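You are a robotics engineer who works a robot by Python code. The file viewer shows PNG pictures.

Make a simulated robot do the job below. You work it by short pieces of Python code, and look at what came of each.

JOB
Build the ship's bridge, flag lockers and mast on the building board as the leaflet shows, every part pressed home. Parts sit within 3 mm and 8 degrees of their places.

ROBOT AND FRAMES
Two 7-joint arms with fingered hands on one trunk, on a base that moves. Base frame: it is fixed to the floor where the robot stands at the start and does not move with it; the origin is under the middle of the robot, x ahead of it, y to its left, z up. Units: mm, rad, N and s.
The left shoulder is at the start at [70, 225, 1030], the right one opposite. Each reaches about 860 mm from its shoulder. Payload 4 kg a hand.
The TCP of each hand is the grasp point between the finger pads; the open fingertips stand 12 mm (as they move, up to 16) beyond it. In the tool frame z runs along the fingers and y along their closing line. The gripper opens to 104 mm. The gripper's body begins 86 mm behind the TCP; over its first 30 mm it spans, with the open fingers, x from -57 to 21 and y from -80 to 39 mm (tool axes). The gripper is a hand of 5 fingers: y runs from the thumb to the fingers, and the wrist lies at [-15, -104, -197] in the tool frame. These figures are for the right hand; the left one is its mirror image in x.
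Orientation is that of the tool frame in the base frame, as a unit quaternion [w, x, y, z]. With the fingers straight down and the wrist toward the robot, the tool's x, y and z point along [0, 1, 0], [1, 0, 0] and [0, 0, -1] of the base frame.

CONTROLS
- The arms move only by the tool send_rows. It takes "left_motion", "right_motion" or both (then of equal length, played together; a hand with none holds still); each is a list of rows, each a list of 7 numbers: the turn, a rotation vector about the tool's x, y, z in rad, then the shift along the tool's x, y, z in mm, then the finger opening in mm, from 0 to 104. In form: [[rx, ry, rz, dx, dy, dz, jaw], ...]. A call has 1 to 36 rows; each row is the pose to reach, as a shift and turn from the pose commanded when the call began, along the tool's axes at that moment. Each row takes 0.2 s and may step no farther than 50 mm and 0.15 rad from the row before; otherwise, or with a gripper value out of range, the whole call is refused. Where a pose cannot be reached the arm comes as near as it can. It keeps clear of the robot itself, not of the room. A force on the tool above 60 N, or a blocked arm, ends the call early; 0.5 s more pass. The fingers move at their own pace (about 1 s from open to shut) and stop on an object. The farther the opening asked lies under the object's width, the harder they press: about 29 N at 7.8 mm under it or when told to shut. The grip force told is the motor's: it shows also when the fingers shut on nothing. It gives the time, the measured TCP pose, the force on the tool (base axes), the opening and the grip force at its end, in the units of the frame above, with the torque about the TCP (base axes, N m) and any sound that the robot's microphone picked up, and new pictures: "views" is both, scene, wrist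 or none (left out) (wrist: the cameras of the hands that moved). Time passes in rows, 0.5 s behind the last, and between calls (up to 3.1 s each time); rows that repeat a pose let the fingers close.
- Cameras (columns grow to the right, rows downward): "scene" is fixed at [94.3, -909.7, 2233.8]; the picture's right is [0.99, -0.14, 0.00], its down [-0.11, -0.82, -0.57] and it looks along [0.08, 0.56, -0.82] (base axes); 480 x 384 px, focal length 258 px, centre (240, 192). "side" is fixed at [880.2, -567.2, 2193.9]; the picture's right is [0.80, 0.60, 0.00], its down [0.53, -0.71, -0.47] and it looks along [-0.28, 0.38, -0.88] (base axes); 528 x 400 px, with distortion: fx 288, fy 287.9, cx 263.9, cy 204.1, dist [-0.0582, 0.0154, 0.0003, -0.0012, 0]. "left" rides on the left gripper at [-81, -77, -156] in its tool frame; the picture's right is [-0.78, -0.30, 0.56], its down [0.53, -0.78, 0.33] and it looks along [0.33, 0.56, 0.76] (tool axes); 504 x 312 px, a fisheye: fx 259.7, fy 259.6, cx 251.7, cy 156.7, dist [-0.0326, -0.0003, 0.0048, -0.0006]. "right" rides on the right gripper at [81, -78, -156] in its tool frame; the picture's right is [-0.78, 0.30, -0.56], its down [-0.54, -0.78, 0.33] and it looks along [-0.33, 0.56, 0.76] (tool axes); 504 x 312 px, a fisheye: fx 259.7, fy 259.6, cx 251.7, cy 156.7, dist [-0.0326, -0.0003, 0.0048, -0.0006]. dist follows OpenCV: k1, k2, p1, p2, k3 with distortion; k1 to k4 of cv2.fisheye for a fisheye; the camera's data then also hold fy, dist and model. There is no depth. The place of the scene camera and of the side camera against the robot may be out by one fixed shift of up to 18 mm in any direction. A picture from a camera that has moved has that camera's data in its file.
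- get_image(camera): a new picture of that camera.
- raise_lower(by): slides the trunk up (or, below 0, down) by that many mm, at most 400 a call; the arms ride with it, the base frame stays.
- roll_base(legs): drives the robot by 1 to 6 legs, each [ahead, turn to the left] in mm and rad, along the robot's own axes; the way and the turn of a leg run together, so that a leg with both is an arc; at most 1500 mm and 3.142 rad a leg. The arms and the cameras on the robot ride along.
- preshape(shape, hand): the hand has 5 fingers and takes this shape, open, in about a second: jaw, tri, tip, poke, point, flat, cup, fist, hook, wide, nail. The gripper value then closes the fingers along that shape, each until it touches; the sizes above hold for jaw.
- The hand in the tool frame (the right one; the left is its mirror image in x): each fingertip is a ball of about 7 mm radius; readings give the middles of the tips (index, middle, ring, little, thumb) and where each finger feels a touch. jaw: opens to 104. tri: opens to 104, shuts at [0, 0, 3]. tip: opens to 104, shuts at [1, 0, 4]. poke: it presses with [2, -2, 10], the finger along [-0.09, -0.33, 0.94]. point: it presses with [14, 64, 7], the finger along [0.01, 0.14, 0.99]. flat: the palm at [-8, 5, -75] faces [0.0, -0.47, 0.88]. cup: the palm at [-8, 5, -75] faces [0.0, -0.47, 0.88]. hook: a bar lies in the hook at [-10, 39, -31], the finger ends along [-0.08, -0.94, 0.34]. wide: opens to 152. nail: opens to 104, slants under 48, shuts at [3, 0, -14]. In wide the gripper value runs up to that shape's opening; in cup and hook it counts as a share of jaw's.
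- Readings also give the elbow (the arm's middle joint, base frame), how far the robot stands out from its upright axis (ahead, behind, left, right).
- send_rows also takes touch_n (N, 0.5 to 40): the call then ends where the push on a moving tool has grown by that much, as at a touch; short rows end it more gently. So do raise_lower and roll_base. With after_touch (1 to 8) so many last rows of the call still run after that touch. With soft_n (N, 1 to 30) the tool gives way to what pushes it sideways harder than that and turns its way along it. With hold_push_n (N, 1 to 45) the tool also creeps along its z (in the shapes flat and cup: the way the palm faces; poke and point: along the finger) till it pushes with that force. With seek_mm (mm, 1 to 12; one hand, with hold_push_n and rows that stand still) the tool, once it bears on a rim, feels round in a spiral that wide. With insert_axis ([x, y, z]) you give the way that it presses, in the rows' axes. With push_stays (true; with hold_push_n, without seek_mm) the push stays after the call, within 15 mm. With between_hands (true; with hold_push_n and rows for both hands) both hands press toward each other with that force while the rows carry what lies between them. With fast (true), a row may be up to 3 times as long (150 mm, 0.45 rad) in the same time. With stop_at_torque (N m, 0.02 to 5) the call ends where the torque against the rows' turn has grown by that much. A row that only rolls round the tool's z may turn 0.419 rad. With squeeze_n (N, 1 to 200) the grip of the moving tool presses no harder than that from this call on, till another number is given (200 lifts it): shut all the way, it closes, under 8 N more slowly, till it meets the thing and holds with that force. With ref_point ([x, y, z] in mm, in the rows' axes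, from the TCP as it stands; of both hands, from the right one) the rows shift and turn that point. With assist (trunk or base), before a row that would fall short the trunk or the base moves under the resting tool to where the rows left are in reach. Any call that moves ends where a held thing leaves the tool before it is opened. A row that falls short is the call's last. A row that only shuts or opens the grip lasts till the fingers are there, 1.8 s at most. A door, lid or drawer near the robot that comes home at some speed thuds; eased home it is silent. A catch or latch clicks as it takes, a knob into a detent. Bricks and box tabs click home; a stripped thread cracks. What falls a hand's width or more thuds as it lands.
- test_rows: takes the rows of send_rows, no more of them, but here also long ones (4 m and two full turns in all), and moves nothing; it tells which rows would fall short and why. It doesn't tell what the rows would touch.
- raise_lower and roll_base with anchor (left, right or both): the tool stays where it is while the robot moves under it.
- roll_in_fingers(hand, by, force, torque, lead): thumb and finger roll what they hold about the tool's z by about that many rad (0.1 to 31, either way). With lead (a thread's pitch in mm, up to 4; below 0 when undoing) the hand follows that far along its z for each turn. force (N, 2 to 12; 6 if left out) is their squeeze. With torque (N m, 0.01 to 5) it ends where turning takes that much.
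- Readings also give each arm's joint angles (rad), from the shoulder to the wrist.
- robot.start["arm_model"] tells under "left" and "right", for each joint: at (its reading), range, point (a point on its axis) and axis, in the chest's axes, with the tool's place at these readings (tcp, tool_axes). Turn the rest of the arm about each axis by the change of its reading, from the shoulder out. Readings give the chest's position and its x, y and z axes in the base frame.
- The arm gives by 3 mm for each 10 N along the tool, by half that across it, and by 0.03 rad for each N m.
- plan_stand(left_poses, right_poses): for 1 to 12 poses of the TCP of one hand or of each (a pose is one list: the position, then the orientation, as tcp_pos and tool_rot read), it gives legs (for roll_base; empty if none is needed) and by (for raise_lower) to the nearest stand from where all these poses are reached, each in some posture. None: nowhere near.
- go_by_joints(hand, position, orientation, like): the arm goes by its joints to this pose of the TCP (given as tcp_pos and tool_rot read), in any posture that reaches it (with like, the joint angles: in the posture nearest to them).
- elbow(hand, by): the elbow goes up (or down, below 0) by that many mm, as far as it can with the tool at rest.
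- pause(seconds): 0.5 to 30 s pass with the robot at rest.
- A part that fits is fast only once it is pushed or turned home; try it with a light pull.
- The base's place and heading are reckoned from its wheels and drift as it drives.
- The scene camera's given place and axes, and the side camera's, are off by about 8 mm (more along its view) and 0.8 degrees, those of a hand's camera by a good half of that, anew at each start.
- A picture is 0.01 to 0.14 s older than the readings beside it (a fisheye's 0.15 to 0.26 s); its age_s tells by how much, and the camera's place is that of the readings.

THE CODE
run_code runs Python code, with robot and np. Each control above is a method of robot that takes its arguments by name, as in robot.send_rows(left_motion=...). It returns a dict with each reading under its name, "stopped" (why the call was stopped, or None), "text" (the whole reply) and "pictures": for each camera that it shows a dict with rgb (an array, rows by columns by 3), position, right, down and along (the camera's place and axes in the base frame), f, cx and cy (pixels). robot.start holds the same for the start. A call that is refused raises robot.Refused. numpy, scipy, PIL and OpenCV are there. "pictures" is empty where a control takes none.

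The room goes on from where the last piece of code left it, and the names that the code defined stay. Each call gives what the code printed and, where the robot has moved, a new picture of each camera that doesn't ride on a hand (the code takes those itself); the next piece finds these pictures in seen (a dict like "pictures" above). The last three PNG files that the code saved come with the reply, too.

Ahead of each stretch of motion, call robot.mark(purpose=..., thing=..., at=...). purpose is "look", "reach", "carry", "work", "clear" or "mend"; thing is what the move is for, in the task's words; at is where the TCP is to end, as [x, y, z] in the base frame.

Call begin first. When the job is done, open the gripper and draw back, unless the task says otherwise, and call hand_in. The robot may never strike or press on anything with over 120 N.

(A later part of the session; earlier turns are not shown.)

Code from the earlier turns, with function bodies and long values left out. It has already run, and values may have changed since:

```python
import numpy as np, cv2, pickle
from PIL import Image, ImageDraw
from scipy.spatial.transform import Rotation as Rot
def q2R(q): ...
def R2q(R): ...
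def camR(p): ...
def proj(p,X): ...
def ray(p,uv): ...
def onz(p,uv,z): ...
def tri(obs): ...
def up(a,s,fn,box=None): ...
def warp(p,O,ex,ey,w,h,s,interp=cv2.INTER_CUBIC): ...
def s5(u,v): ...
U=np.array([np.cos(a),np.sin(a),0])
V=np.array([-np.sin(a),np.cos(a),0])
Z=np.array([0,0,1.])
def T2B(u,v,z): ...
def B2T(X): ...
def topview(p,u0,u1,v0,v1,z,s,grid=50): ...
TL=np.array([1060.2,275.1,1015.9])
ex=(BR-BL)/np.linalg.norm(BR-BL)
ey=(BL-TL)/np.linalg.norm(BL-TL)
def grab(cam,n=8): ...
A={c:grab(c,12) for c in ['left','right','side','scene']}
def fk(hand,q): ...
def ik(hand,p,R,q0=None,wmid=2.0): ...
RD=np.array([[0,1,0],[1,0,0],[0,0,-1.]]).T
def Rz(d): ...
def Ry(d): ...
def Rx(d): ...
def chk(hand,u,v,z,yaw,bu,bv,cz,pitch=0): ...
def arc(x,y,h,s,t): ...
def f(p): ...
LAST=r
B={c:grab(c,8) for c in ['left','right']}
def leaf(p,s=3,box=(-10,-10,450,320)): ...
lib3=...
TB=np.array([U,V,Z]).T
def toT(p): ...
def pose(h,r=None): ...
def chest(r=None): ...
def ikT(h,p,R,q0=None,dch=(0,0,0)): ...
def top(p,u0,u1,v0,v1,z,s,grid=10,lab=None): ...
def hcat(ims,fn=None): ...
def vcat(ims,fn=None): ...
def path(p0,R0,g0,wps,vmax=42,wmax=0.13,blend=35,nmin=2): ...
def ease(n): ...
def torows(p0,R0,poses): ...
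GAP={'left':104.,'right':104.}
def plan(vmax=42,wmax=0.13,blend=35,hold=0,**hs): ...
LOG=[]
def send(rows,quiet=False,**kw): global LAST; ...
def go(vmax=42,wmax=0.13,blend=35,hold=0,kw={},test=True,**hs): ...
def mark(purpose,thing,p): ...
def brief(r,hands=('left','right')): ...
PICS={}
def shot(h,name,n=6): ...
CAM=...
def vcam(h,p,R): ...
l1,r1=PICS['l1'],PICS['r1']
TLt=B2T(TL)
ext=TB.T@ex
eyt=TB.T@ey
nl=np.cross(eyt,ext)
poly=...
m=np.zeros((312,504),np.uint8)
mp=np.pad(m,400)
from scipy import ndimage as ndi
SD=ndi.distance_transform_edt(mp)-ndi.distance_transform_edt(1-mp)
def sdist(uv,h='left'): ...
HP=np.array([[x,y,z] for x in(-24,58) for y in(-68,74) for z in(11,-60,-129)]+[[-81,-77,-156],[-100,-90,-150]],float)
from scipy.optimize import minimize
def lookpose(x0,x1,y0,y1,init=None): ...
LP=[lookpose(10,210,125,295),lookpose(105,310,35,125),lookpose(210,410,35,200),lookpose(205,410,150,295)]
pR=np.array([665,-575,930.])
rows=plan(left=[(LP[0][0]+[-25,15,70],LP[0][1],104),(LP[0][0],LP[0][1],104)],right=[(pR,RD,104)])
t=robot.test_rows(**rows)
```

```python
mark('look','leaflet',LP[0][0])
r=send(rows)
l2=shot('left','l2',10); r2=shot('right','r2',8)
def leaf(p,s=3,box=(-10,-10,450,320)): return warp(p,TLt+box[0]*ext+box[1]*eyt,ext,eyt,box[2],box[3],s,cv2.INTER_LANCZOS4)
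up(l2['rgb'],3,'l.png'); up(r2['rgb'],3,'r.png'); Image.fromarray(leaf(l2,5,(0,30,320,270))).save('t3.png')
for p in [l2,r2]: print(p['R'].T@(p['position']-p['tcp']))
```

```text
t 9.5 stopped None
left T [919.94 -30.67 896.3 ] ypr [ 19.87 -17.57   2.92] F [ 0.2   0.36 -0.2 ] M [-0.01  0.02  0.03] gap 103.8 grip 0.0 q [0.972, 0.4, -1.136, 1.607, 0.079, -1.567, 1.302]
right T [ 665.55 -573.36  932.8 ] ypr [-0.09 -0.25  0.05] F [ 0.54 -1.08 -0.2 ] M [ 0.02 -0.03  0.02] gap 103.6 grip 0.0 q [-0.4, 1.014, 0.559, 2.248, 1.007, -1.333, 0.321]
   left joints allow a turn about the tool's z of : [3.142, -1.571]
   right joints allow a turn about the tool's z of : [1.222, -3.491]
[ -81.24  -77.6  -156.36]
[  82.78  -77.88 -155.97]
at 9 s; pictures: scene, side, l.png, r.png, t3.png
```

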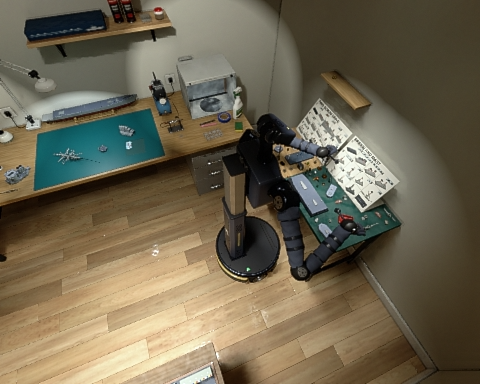

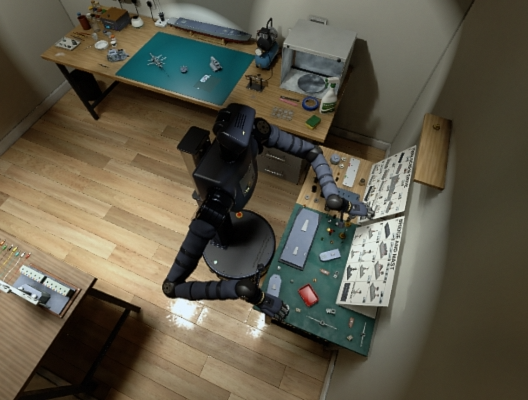

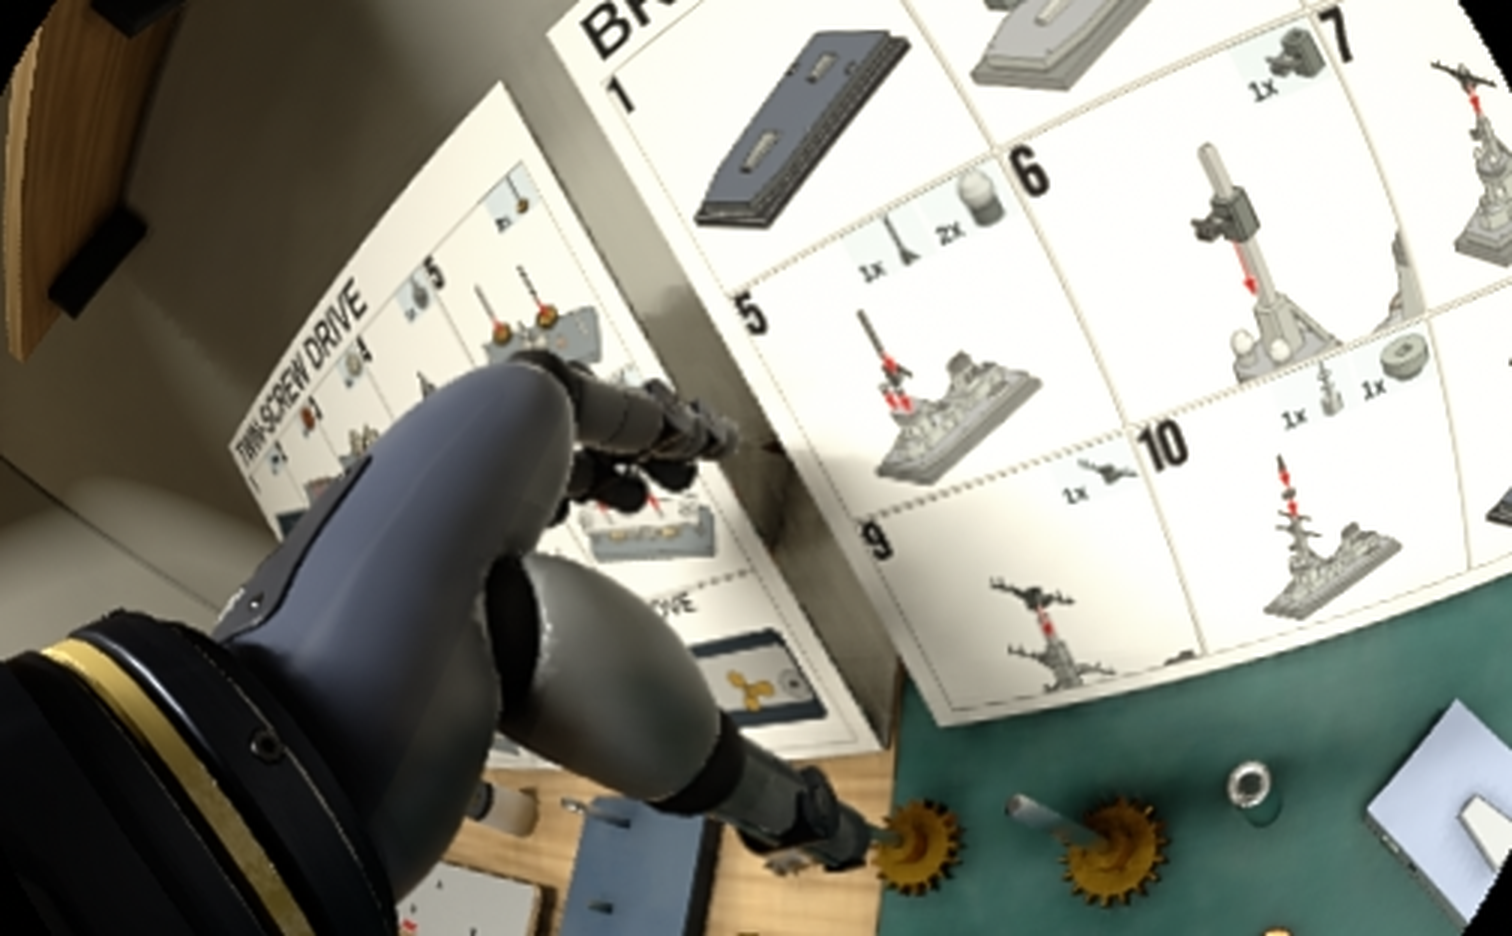

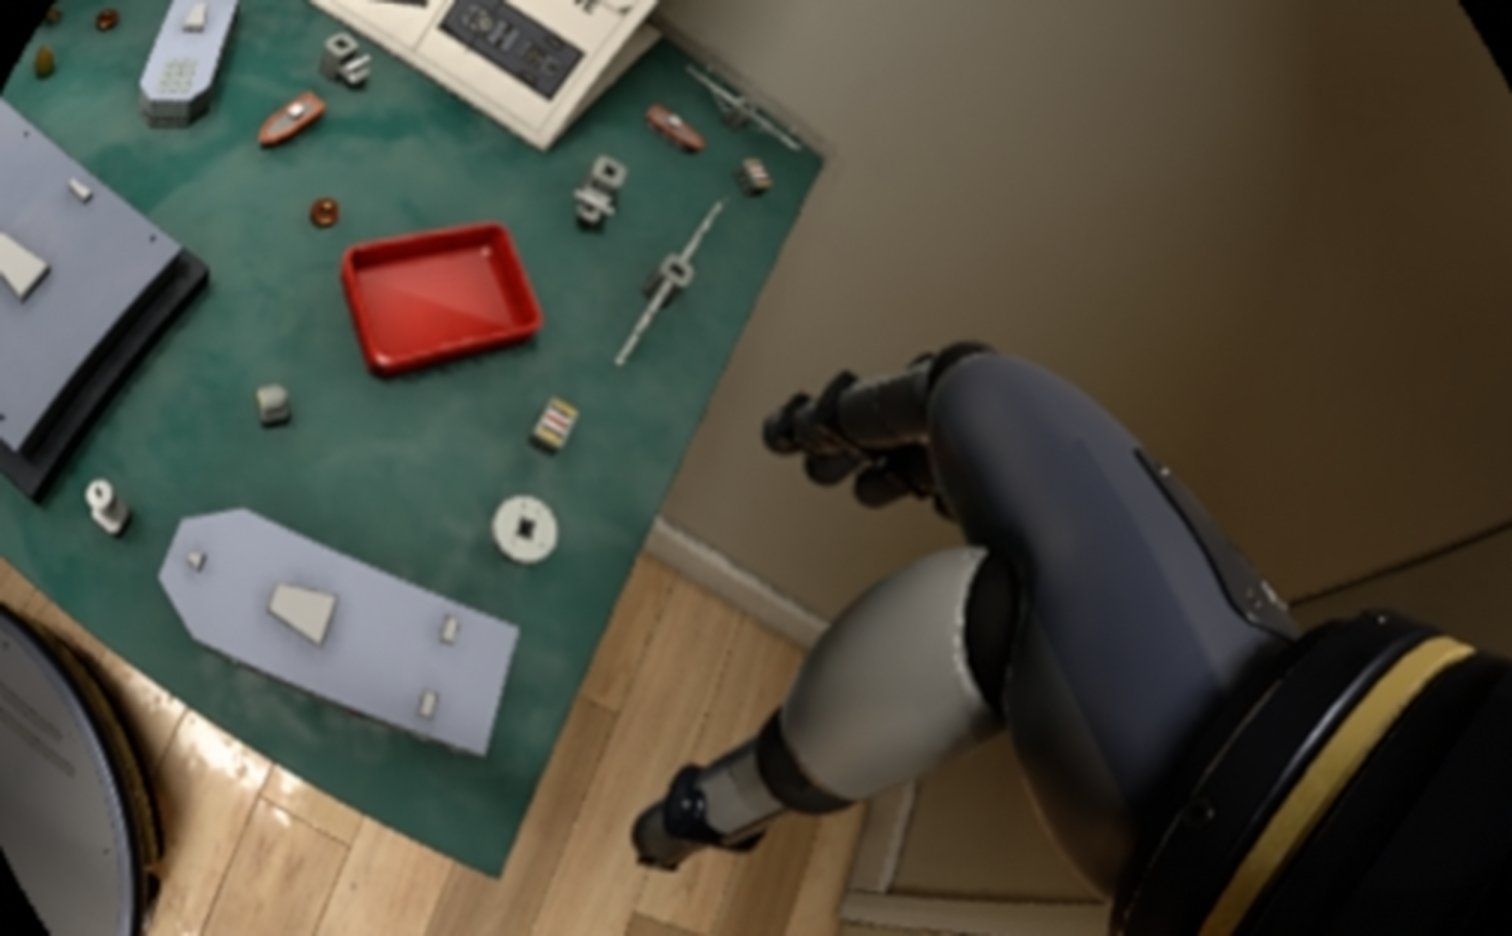

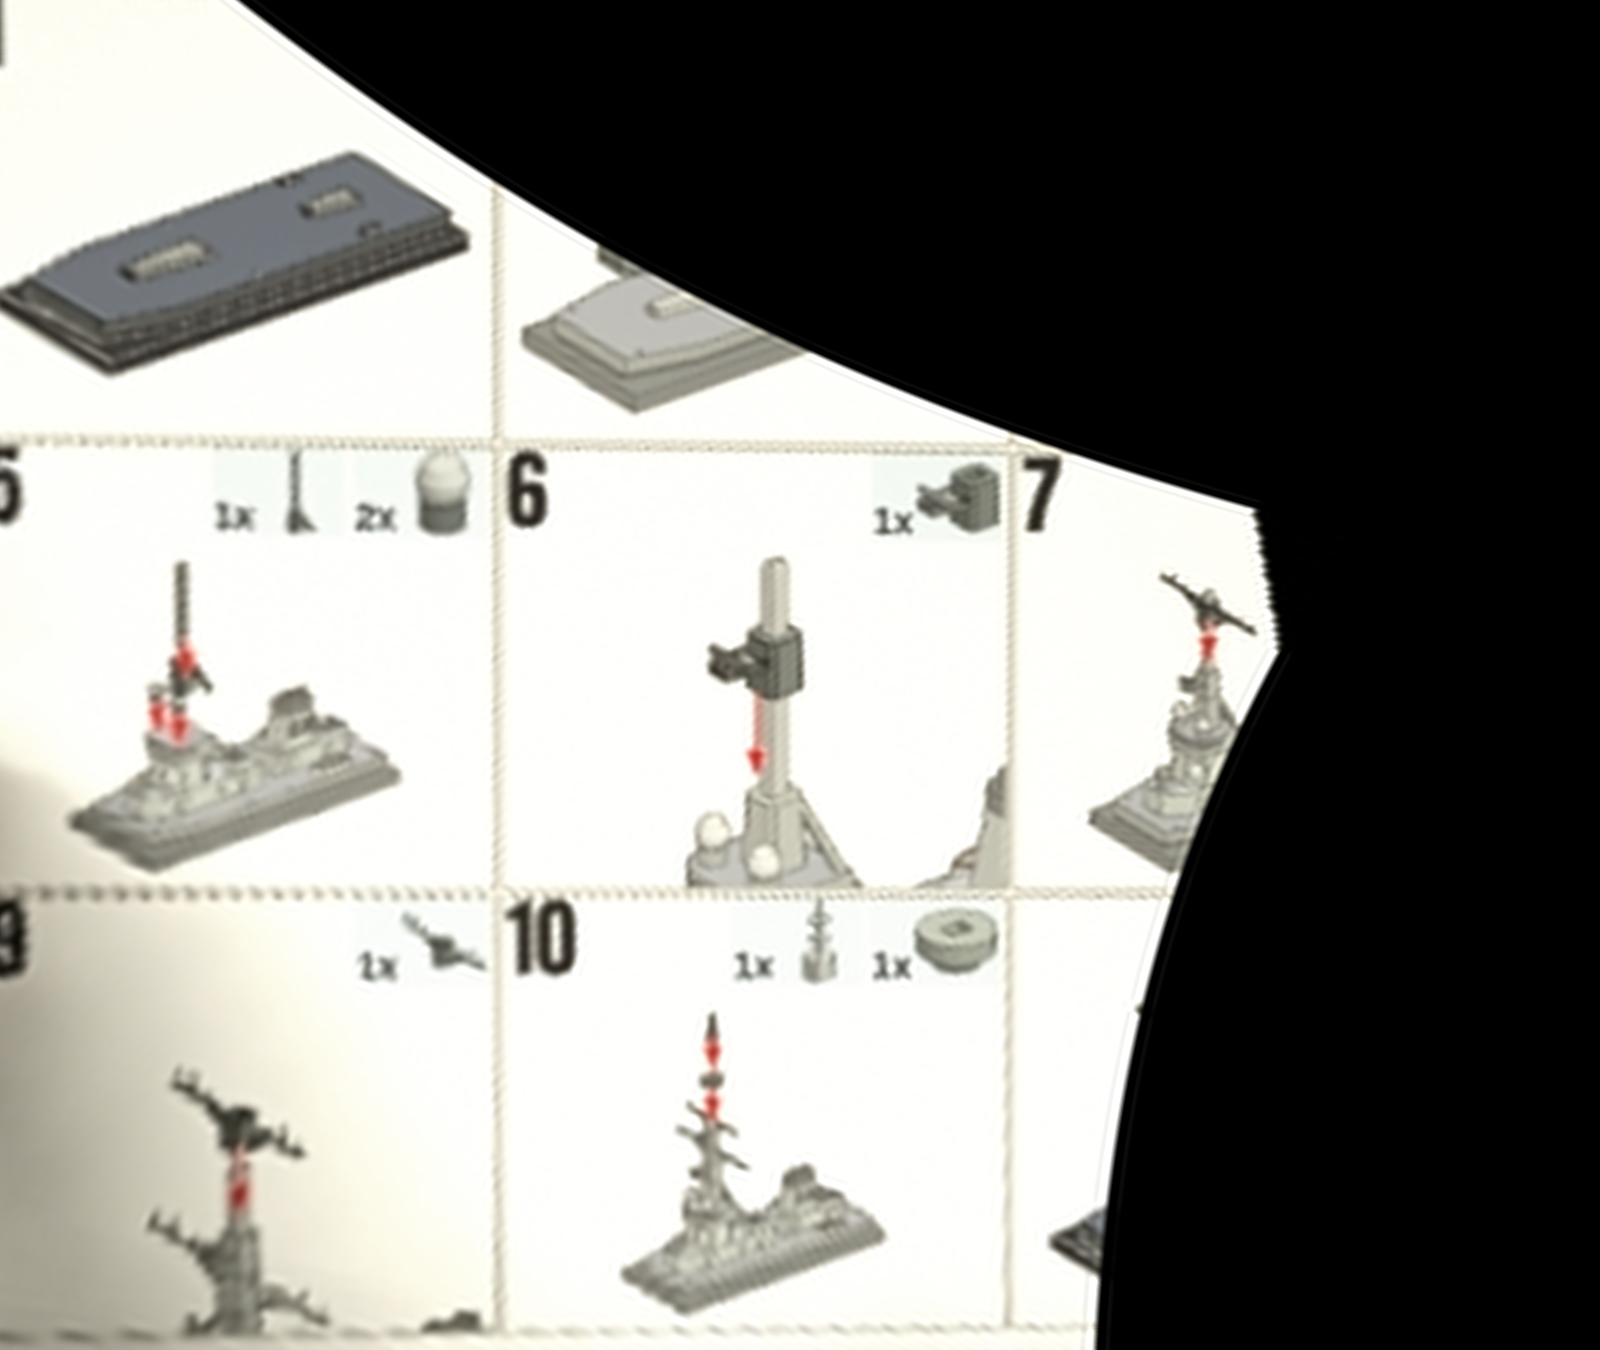

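```python
p,R=lookpose(110,385,35,122)
mark('look','leaflet',p)
r=go(left=[(p,R,104)])
l3=shot('left','l3',10)
up(l3['rgb'],3,'l.png'); Image.fromarray(leaf(l3,5.5,(100,25,315,200))).save('t3.png')
```

```text
pose [ 986.   -177.97  997.56] [  6.47 -25.87   8.45] res 0.7659736064361324 0.9801796928295751 mask 5.668122456678475 clear 29.524510397149207 954.9185566787546 (array([ 1.38,  0.05, -1.43,  1.19,  0.25, -1.42,  1.3 ]), np.float64(0.0), np.float64(0.0), array([ 660.95,   60.8 , 1119.69]))
t 11.3 stopped None
left T [ 986.27 -173.66  999.6 ] ypr [  6.43 -25.96   8.09] F [ 0.65 -0.28 -0.9 ] M [ 0.02 -0.05  0.  ] gap 103.8 grip 0.1 q [1.23, 0.023, -1.19, 1.213, 0.049, -1.45, 1.134]
   left joints allow a turn about the tool's z of : [1.92, -0.873]
at 11 s; pictures: scene, side, l.png, t3.png
```

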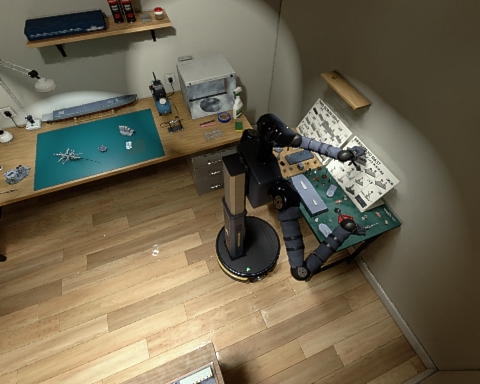

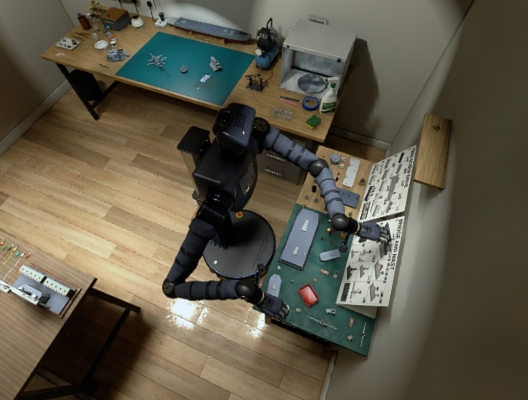

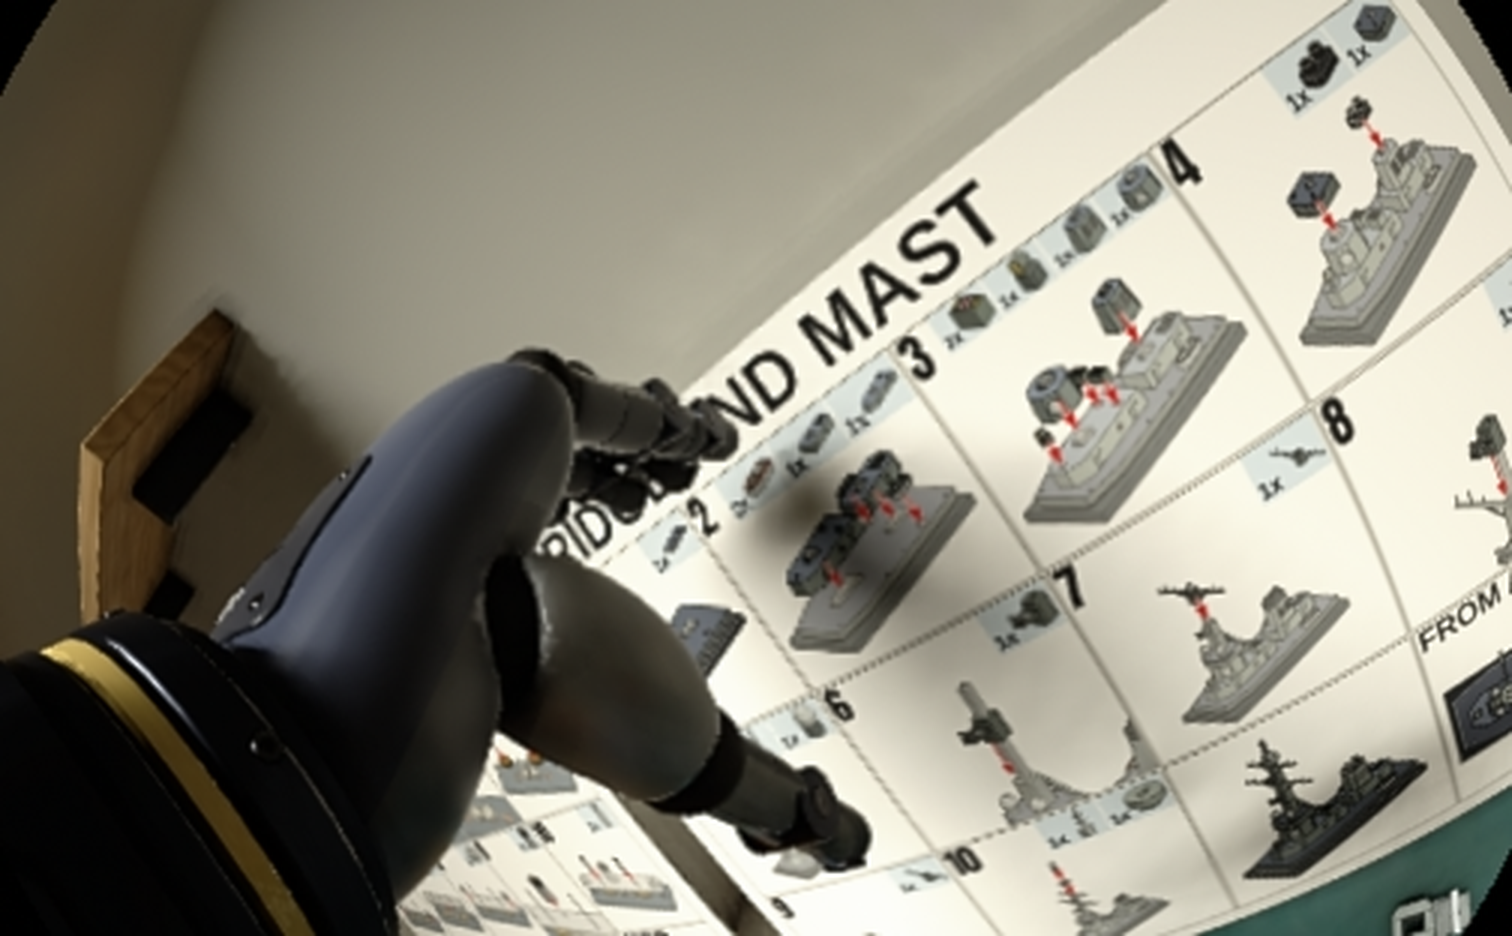

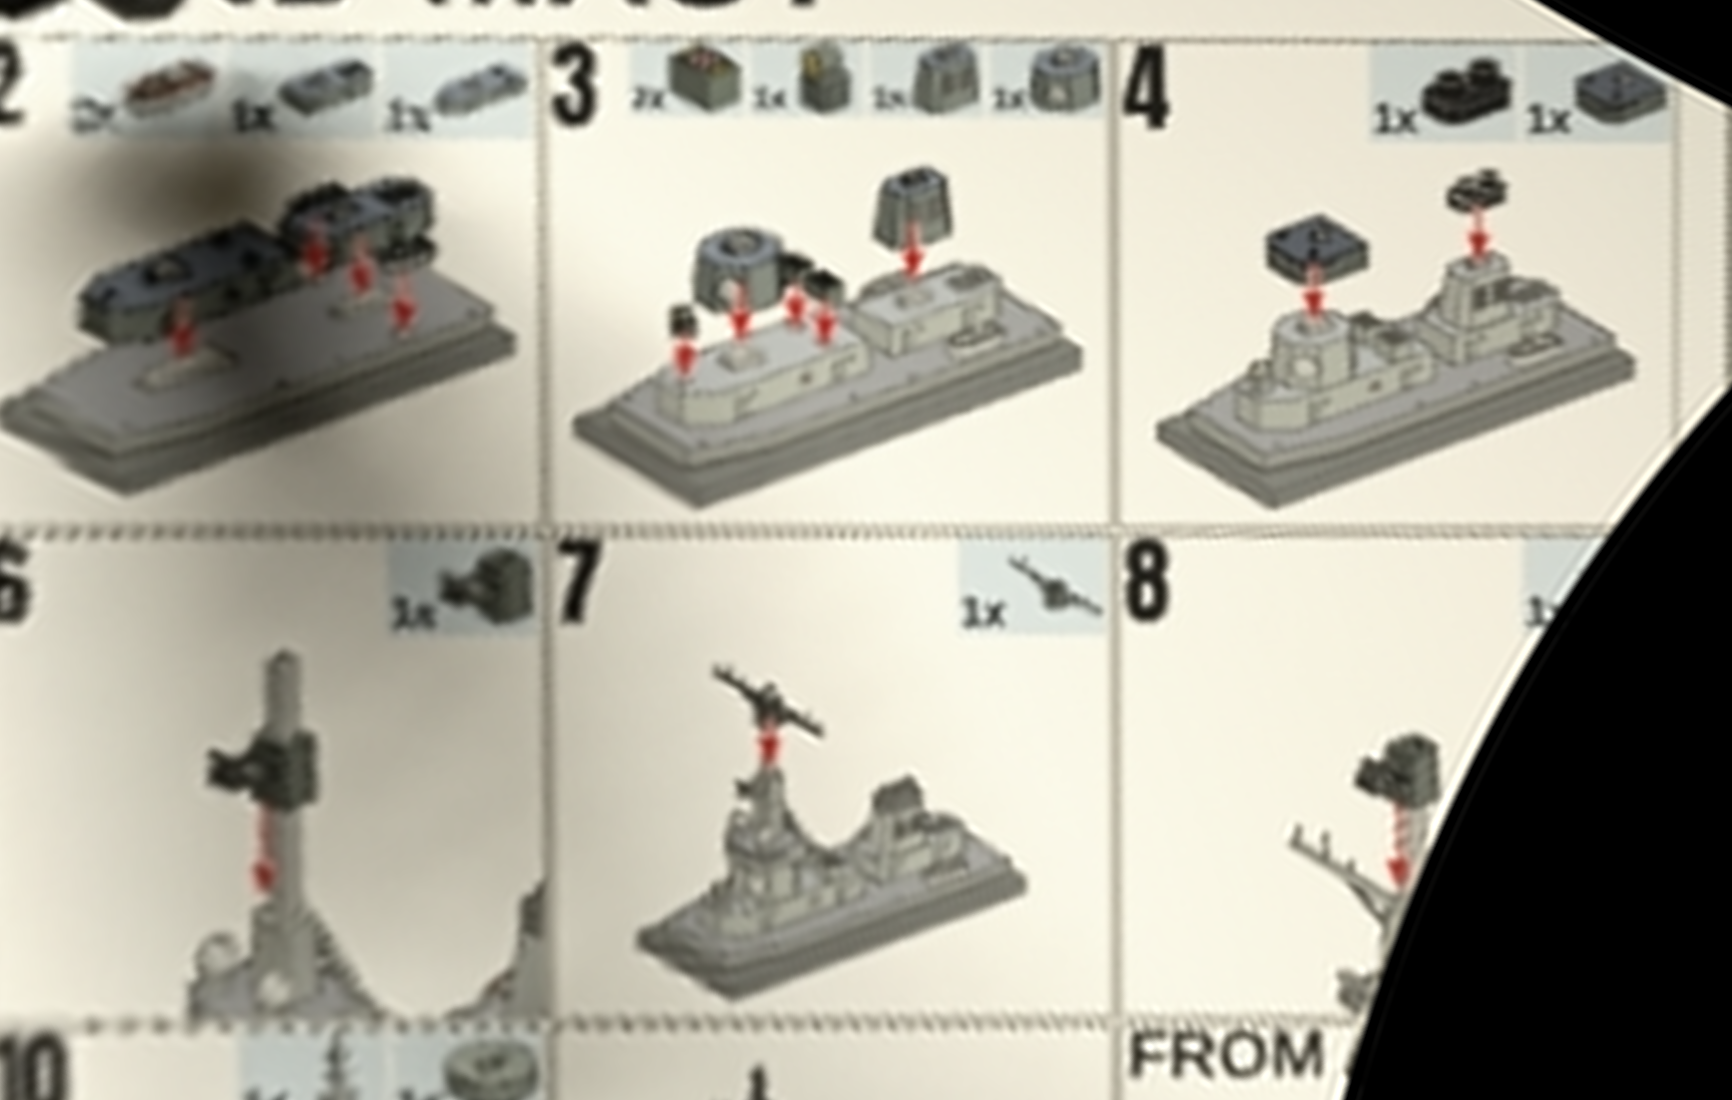

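```python
Image.fromarray(leaf(l3,12,(205,30,110,90))).save('a.png')
p,R=lookpose(225,408,128,275)
mark('look','leaflet',p)
p0,R0=pose('left')
r=go(left=[((p0+p)/2+[-15,0,8],R0,104),(p,R,104)])
l4=shot('left','l4',10)
up(l4['rgb'],3,'l.png'); Image.fromarray(leaf(l4,7,(200,115,220,185))).save('t3.png')
```

```text
pose [ 912.6  -230.11  892.67] [ 26.63 -13.5    3.23] res 0.7682582260018531 1.038624909173458 mask 5.589710367480393 clear 29.60595468723856 864.8080055387028 (array([ 1.31, -0.19, -1.58,  0.98,  0.46, -1.61,  1.67]), np.float64(0.0), np.float64(0.0), array([ 645.99,  -14.57, 1097.98]))
t 13.1 stopped None
left T [ 912.27 -231.69  893.2 ] ypr [ 26.65 -13.51   3.28] F [ 0.57  0.57 -0.4 ] M [ 0.   -0.02  0.  ] gap 103.8 grip 0.1 q [1.182, -0.206, -1.351, 0.97, 0.208, -1.655, 1.543]
   left joints allow a turn about the tool's z of : [2.269, -0.175]
at 13 s; pictures: scene, side, a.png, l.png, t3.png
```

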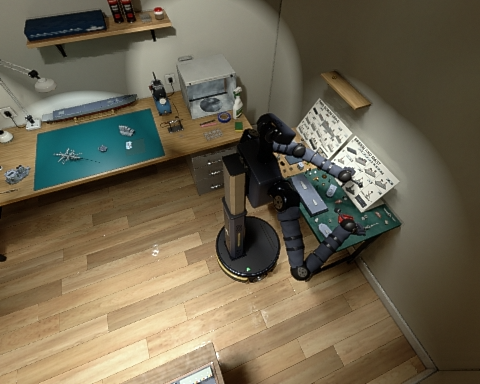

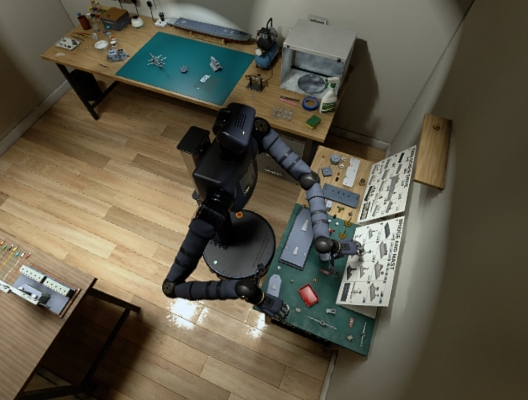

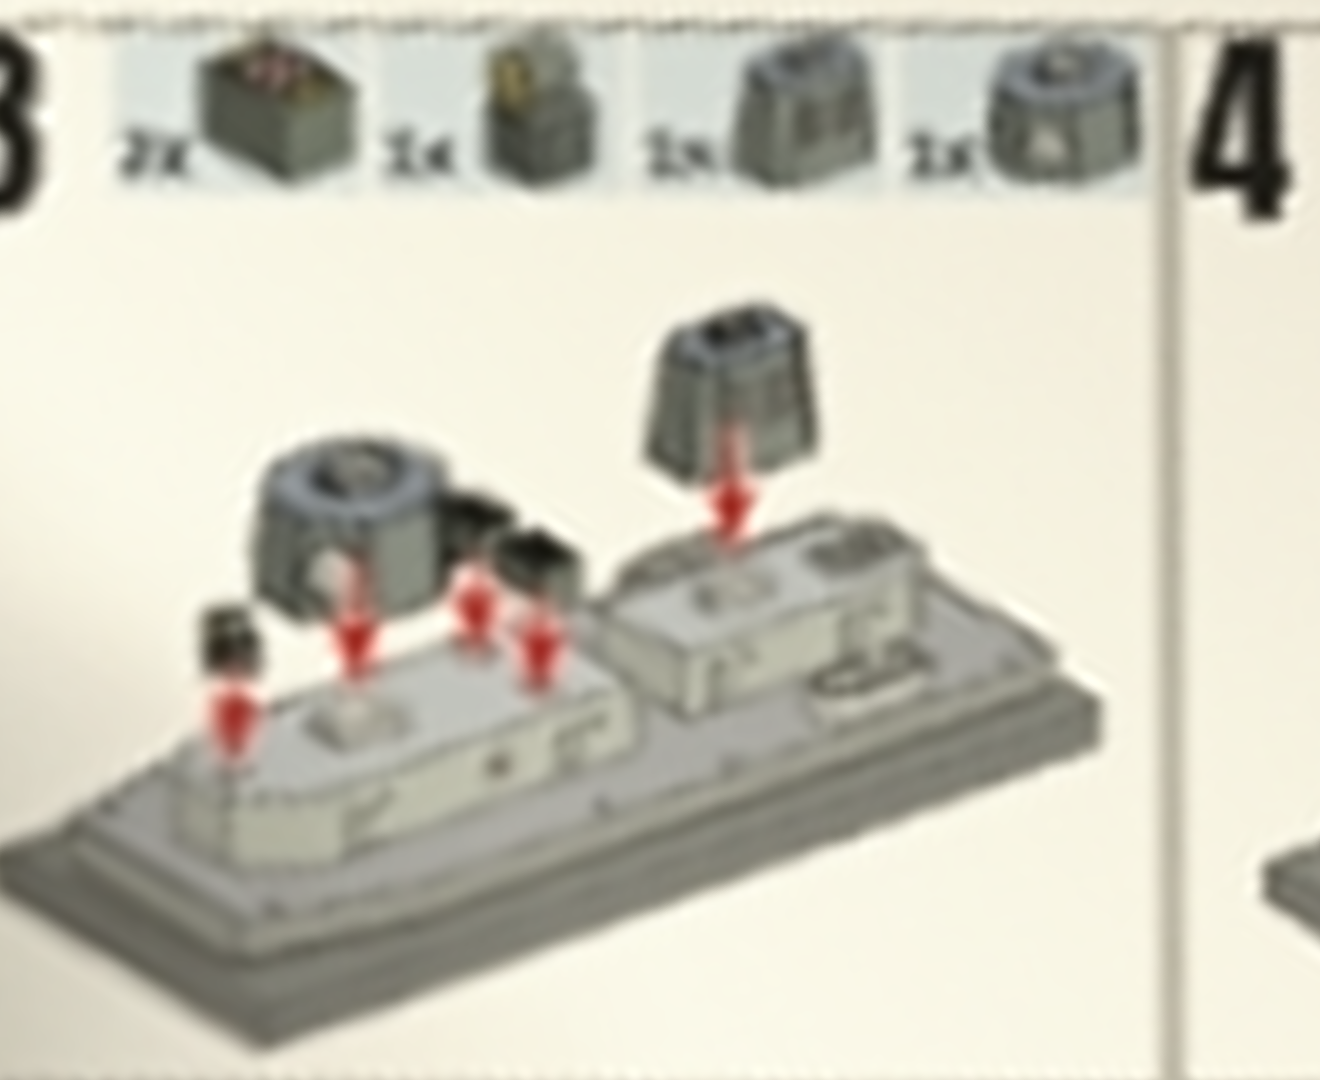

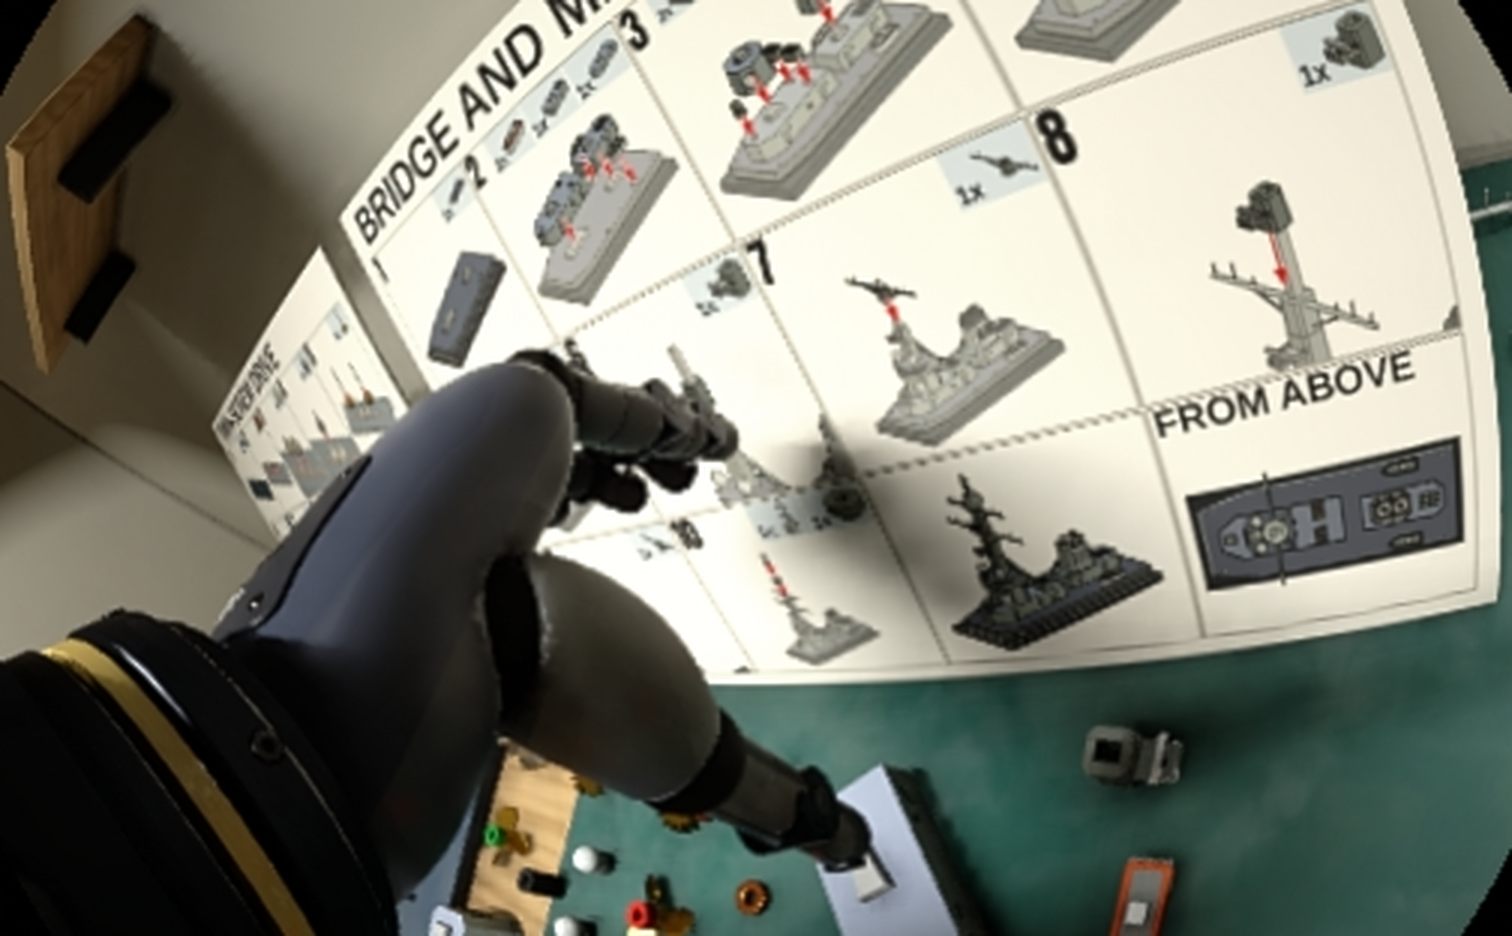

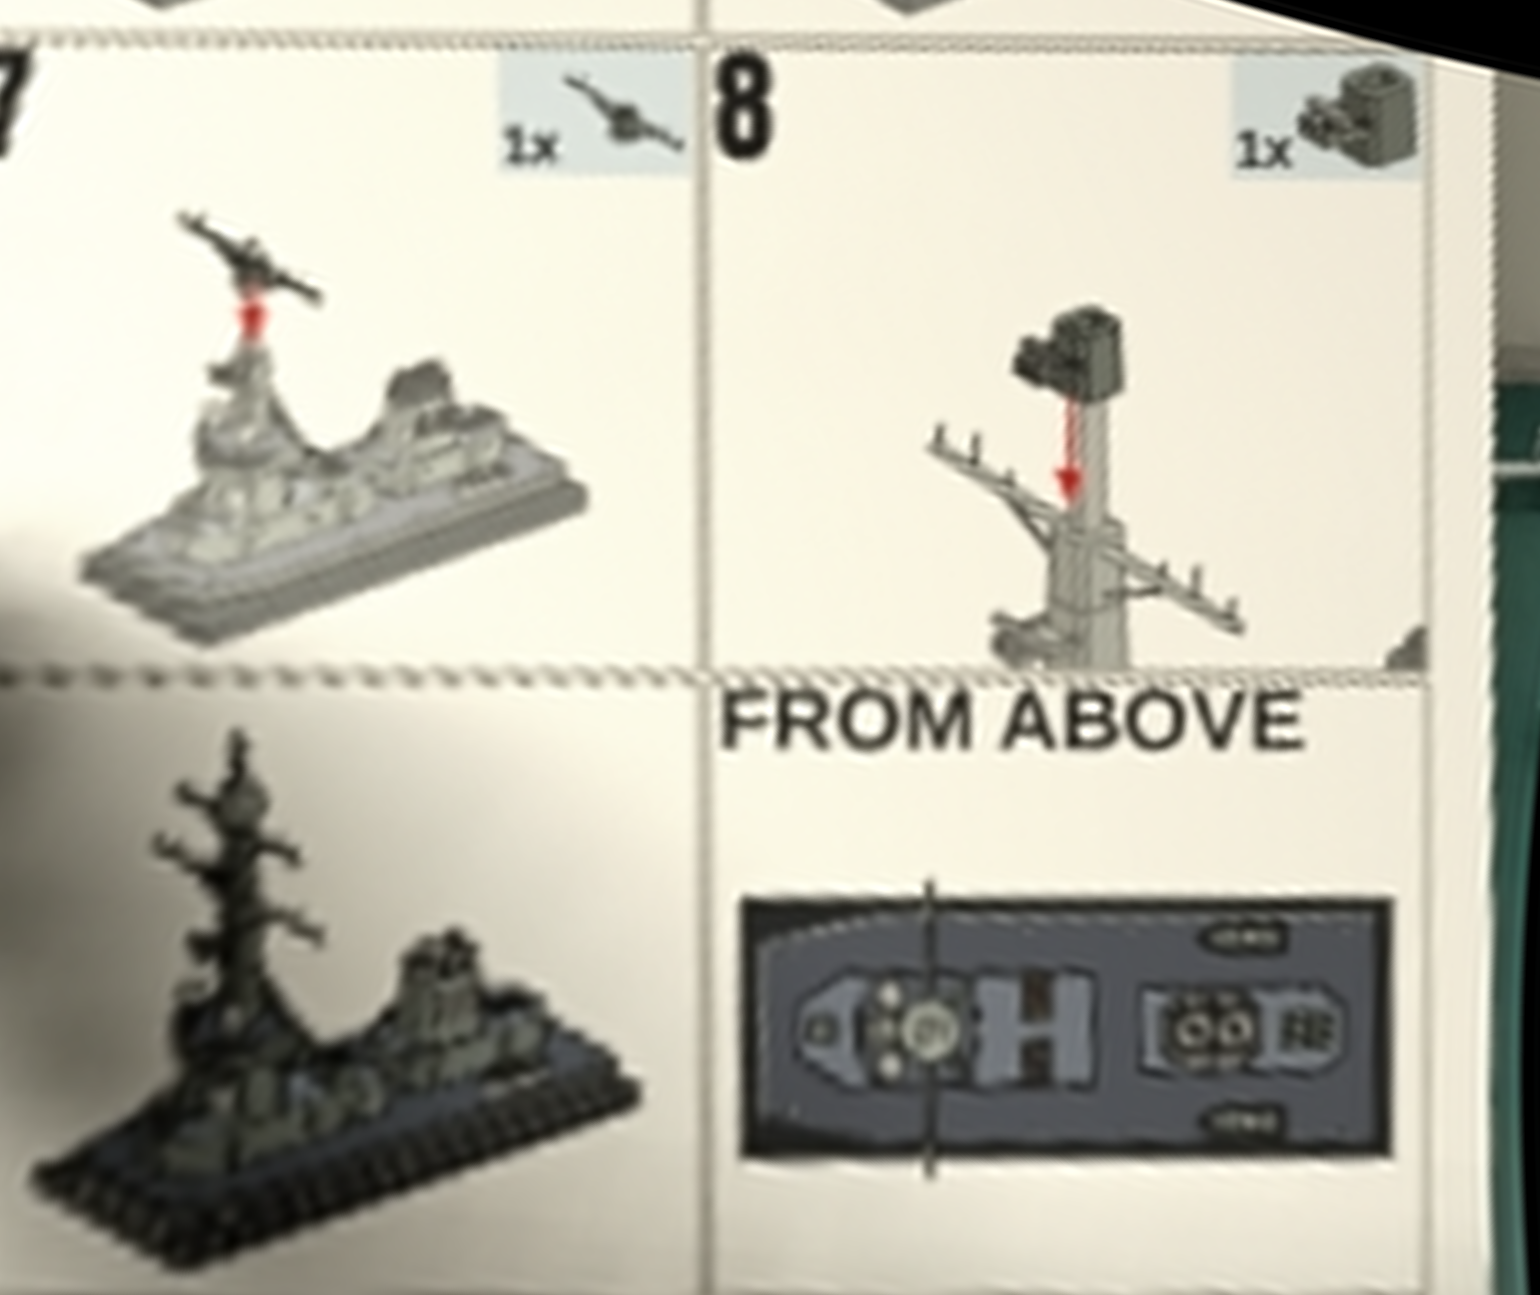

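```python
def gray(a): return cv2.cvtColor(a,cv2.COLOR_RGB2GRAY).astype(np.float32)
def lres(c,X):
    a=proj(c,X); J1=proj(c,X+ext)-a; J2=proj(c,X+eyt)-a
    return np.linalg.svd(np.array([J1,J2]))[1][1]
names=['l0','l1','l2','l3','l4','r0','r1','r2']
for n in names:
    p=PICS[n]; print(n,p['R'].T@(p['position']-p['tcp']),Rot.from_matrix(camR(p)@p['R']@CAM[p['hand']][1].T).as_rotvec()*1000)
anch=[(x,y) for x in [14,114,214,314] for y in [42,130,218]]+[(22,18),(60,18),(110,18),(160,18),(200,18),(250,18),(60,85),(160,80),(240,75),(275,70),(345,75),(375,65),(45,175),(155,165),(155,205),(245,160),(265,180),(355,170),(357,195),(50,258),(145,265),(240,250),(260,265),(345,262),(385,262),(330,219),(378,219),(88,130),(190,130),(290,130),(393,130),(190,218),(390,42),(370,42)]
OBS={}
s=3; hw=13; sr=14
for i,(x,y) in enumerate(anch):
    X=TLt+x*ext+y*eyt; vis=[]
    for n in names:
        p=PICS[n]; G=np.array([X+a*ext+b*eyt for a in(-hw,hw) for b in(-hw,hw)])
        if (X-p['position'])@p['along']<0: continue
        if sdist(proj(p,G),p['hand']).min()>2 and lres(p,X)>0.3: vis.append((lres(p,X)*(1 if n[0]=='l' else .7),n))
    if len(vis)<2: continue
    vis.sort(reverse=True); rn=vis[0][1]; OBS['lf%d'%i]={rn:proj(PICS[rn],X)}
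    T0=gray(warp(PICS[rn],X-hw*ext-hw*eyt,ext,eyt,2*hw,2*hw,s))
    for rs,n in vis[1:]:
        sg=np.sqrt(max((0.6/rs)**2-(0.6/vis[0][0])**2,0.01))*s
        T=cv2.GaussianBlur(T0,(0,0),sg)
        I=gray(warp(PICS[n],X-(hw+sr)*(ext+eyt),ext,eyt,2*(hw+sr),2*(hw+sr),s))
        M=cv2.matchTemplate(I,T,cv2.TM_CCOEFF_NORMED); j,k=np.unravel_index(M.argmax(),M.shape)
        if M.max()<0.8 or min(j,k)<1 or max(j,k)>=M.shape[0]-1: continue
        dx=k+0.5*(M[j,k-1]-M[j,k+1])/(M[j,k-1]-2*M[j,k]+M[j,k+1]); dy=j+0.5*(M[j-1,k]-M[j+1,k])/(M[j-1,k]-2*M[j,k]+M[j+1,k])
        OBS['lf%d'%i][n]=proj(PICS[n],X+(dx/s-sr)*ext+(dy/s-sr)*eyt)
    if len(OBS['lf%d'%i])<2: del OBS['lf%d'%i]
print(len(OBS),{n:sum(n in o for o in OBS.values()) for n in names})
ims=[top(PICS[n],600,770,-350,0,773,2.4,50) for n in ['l0','l1','r0','r1','r2']]
vcat([hcat(ims[:2]),hcat(ims[2:4]),ims[4]],'a.png')
```

```text
l0 [ -82.28  -77.08 -155.93] [ 0.02 -0.    2.04]
l1 [ -82.64  -76.09 -155.1 ] [-0.  0. -0.]
l2 [ -81.24  -77.6  -156.36] [-4.45  2.99  2.43]
l3 [ -81.34  -78.63 -155.95] [-1.31 -0.11 -0.08]
l4 [ -81.1   -78.37 -156.2 ] [-2.97  1.7  -0.36]
r0 [  81.98  -79.22 -157.6 ] [-2.4  -0.92 -0.48]
r1 [  81.64  -77.1  -158.3 ] [-0.  0. -0.]
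r2 [  82.78  -77.88 -155.97] [-0.99  0.83  0.6 ]
36 {'l0': 12, 'l1': 25, 'l2': 13, 'l3': 24, 'l4': 19, 'r0': 0, 'r1': 29, 'r2': 1}
at 13 s; pictures: a.png
```

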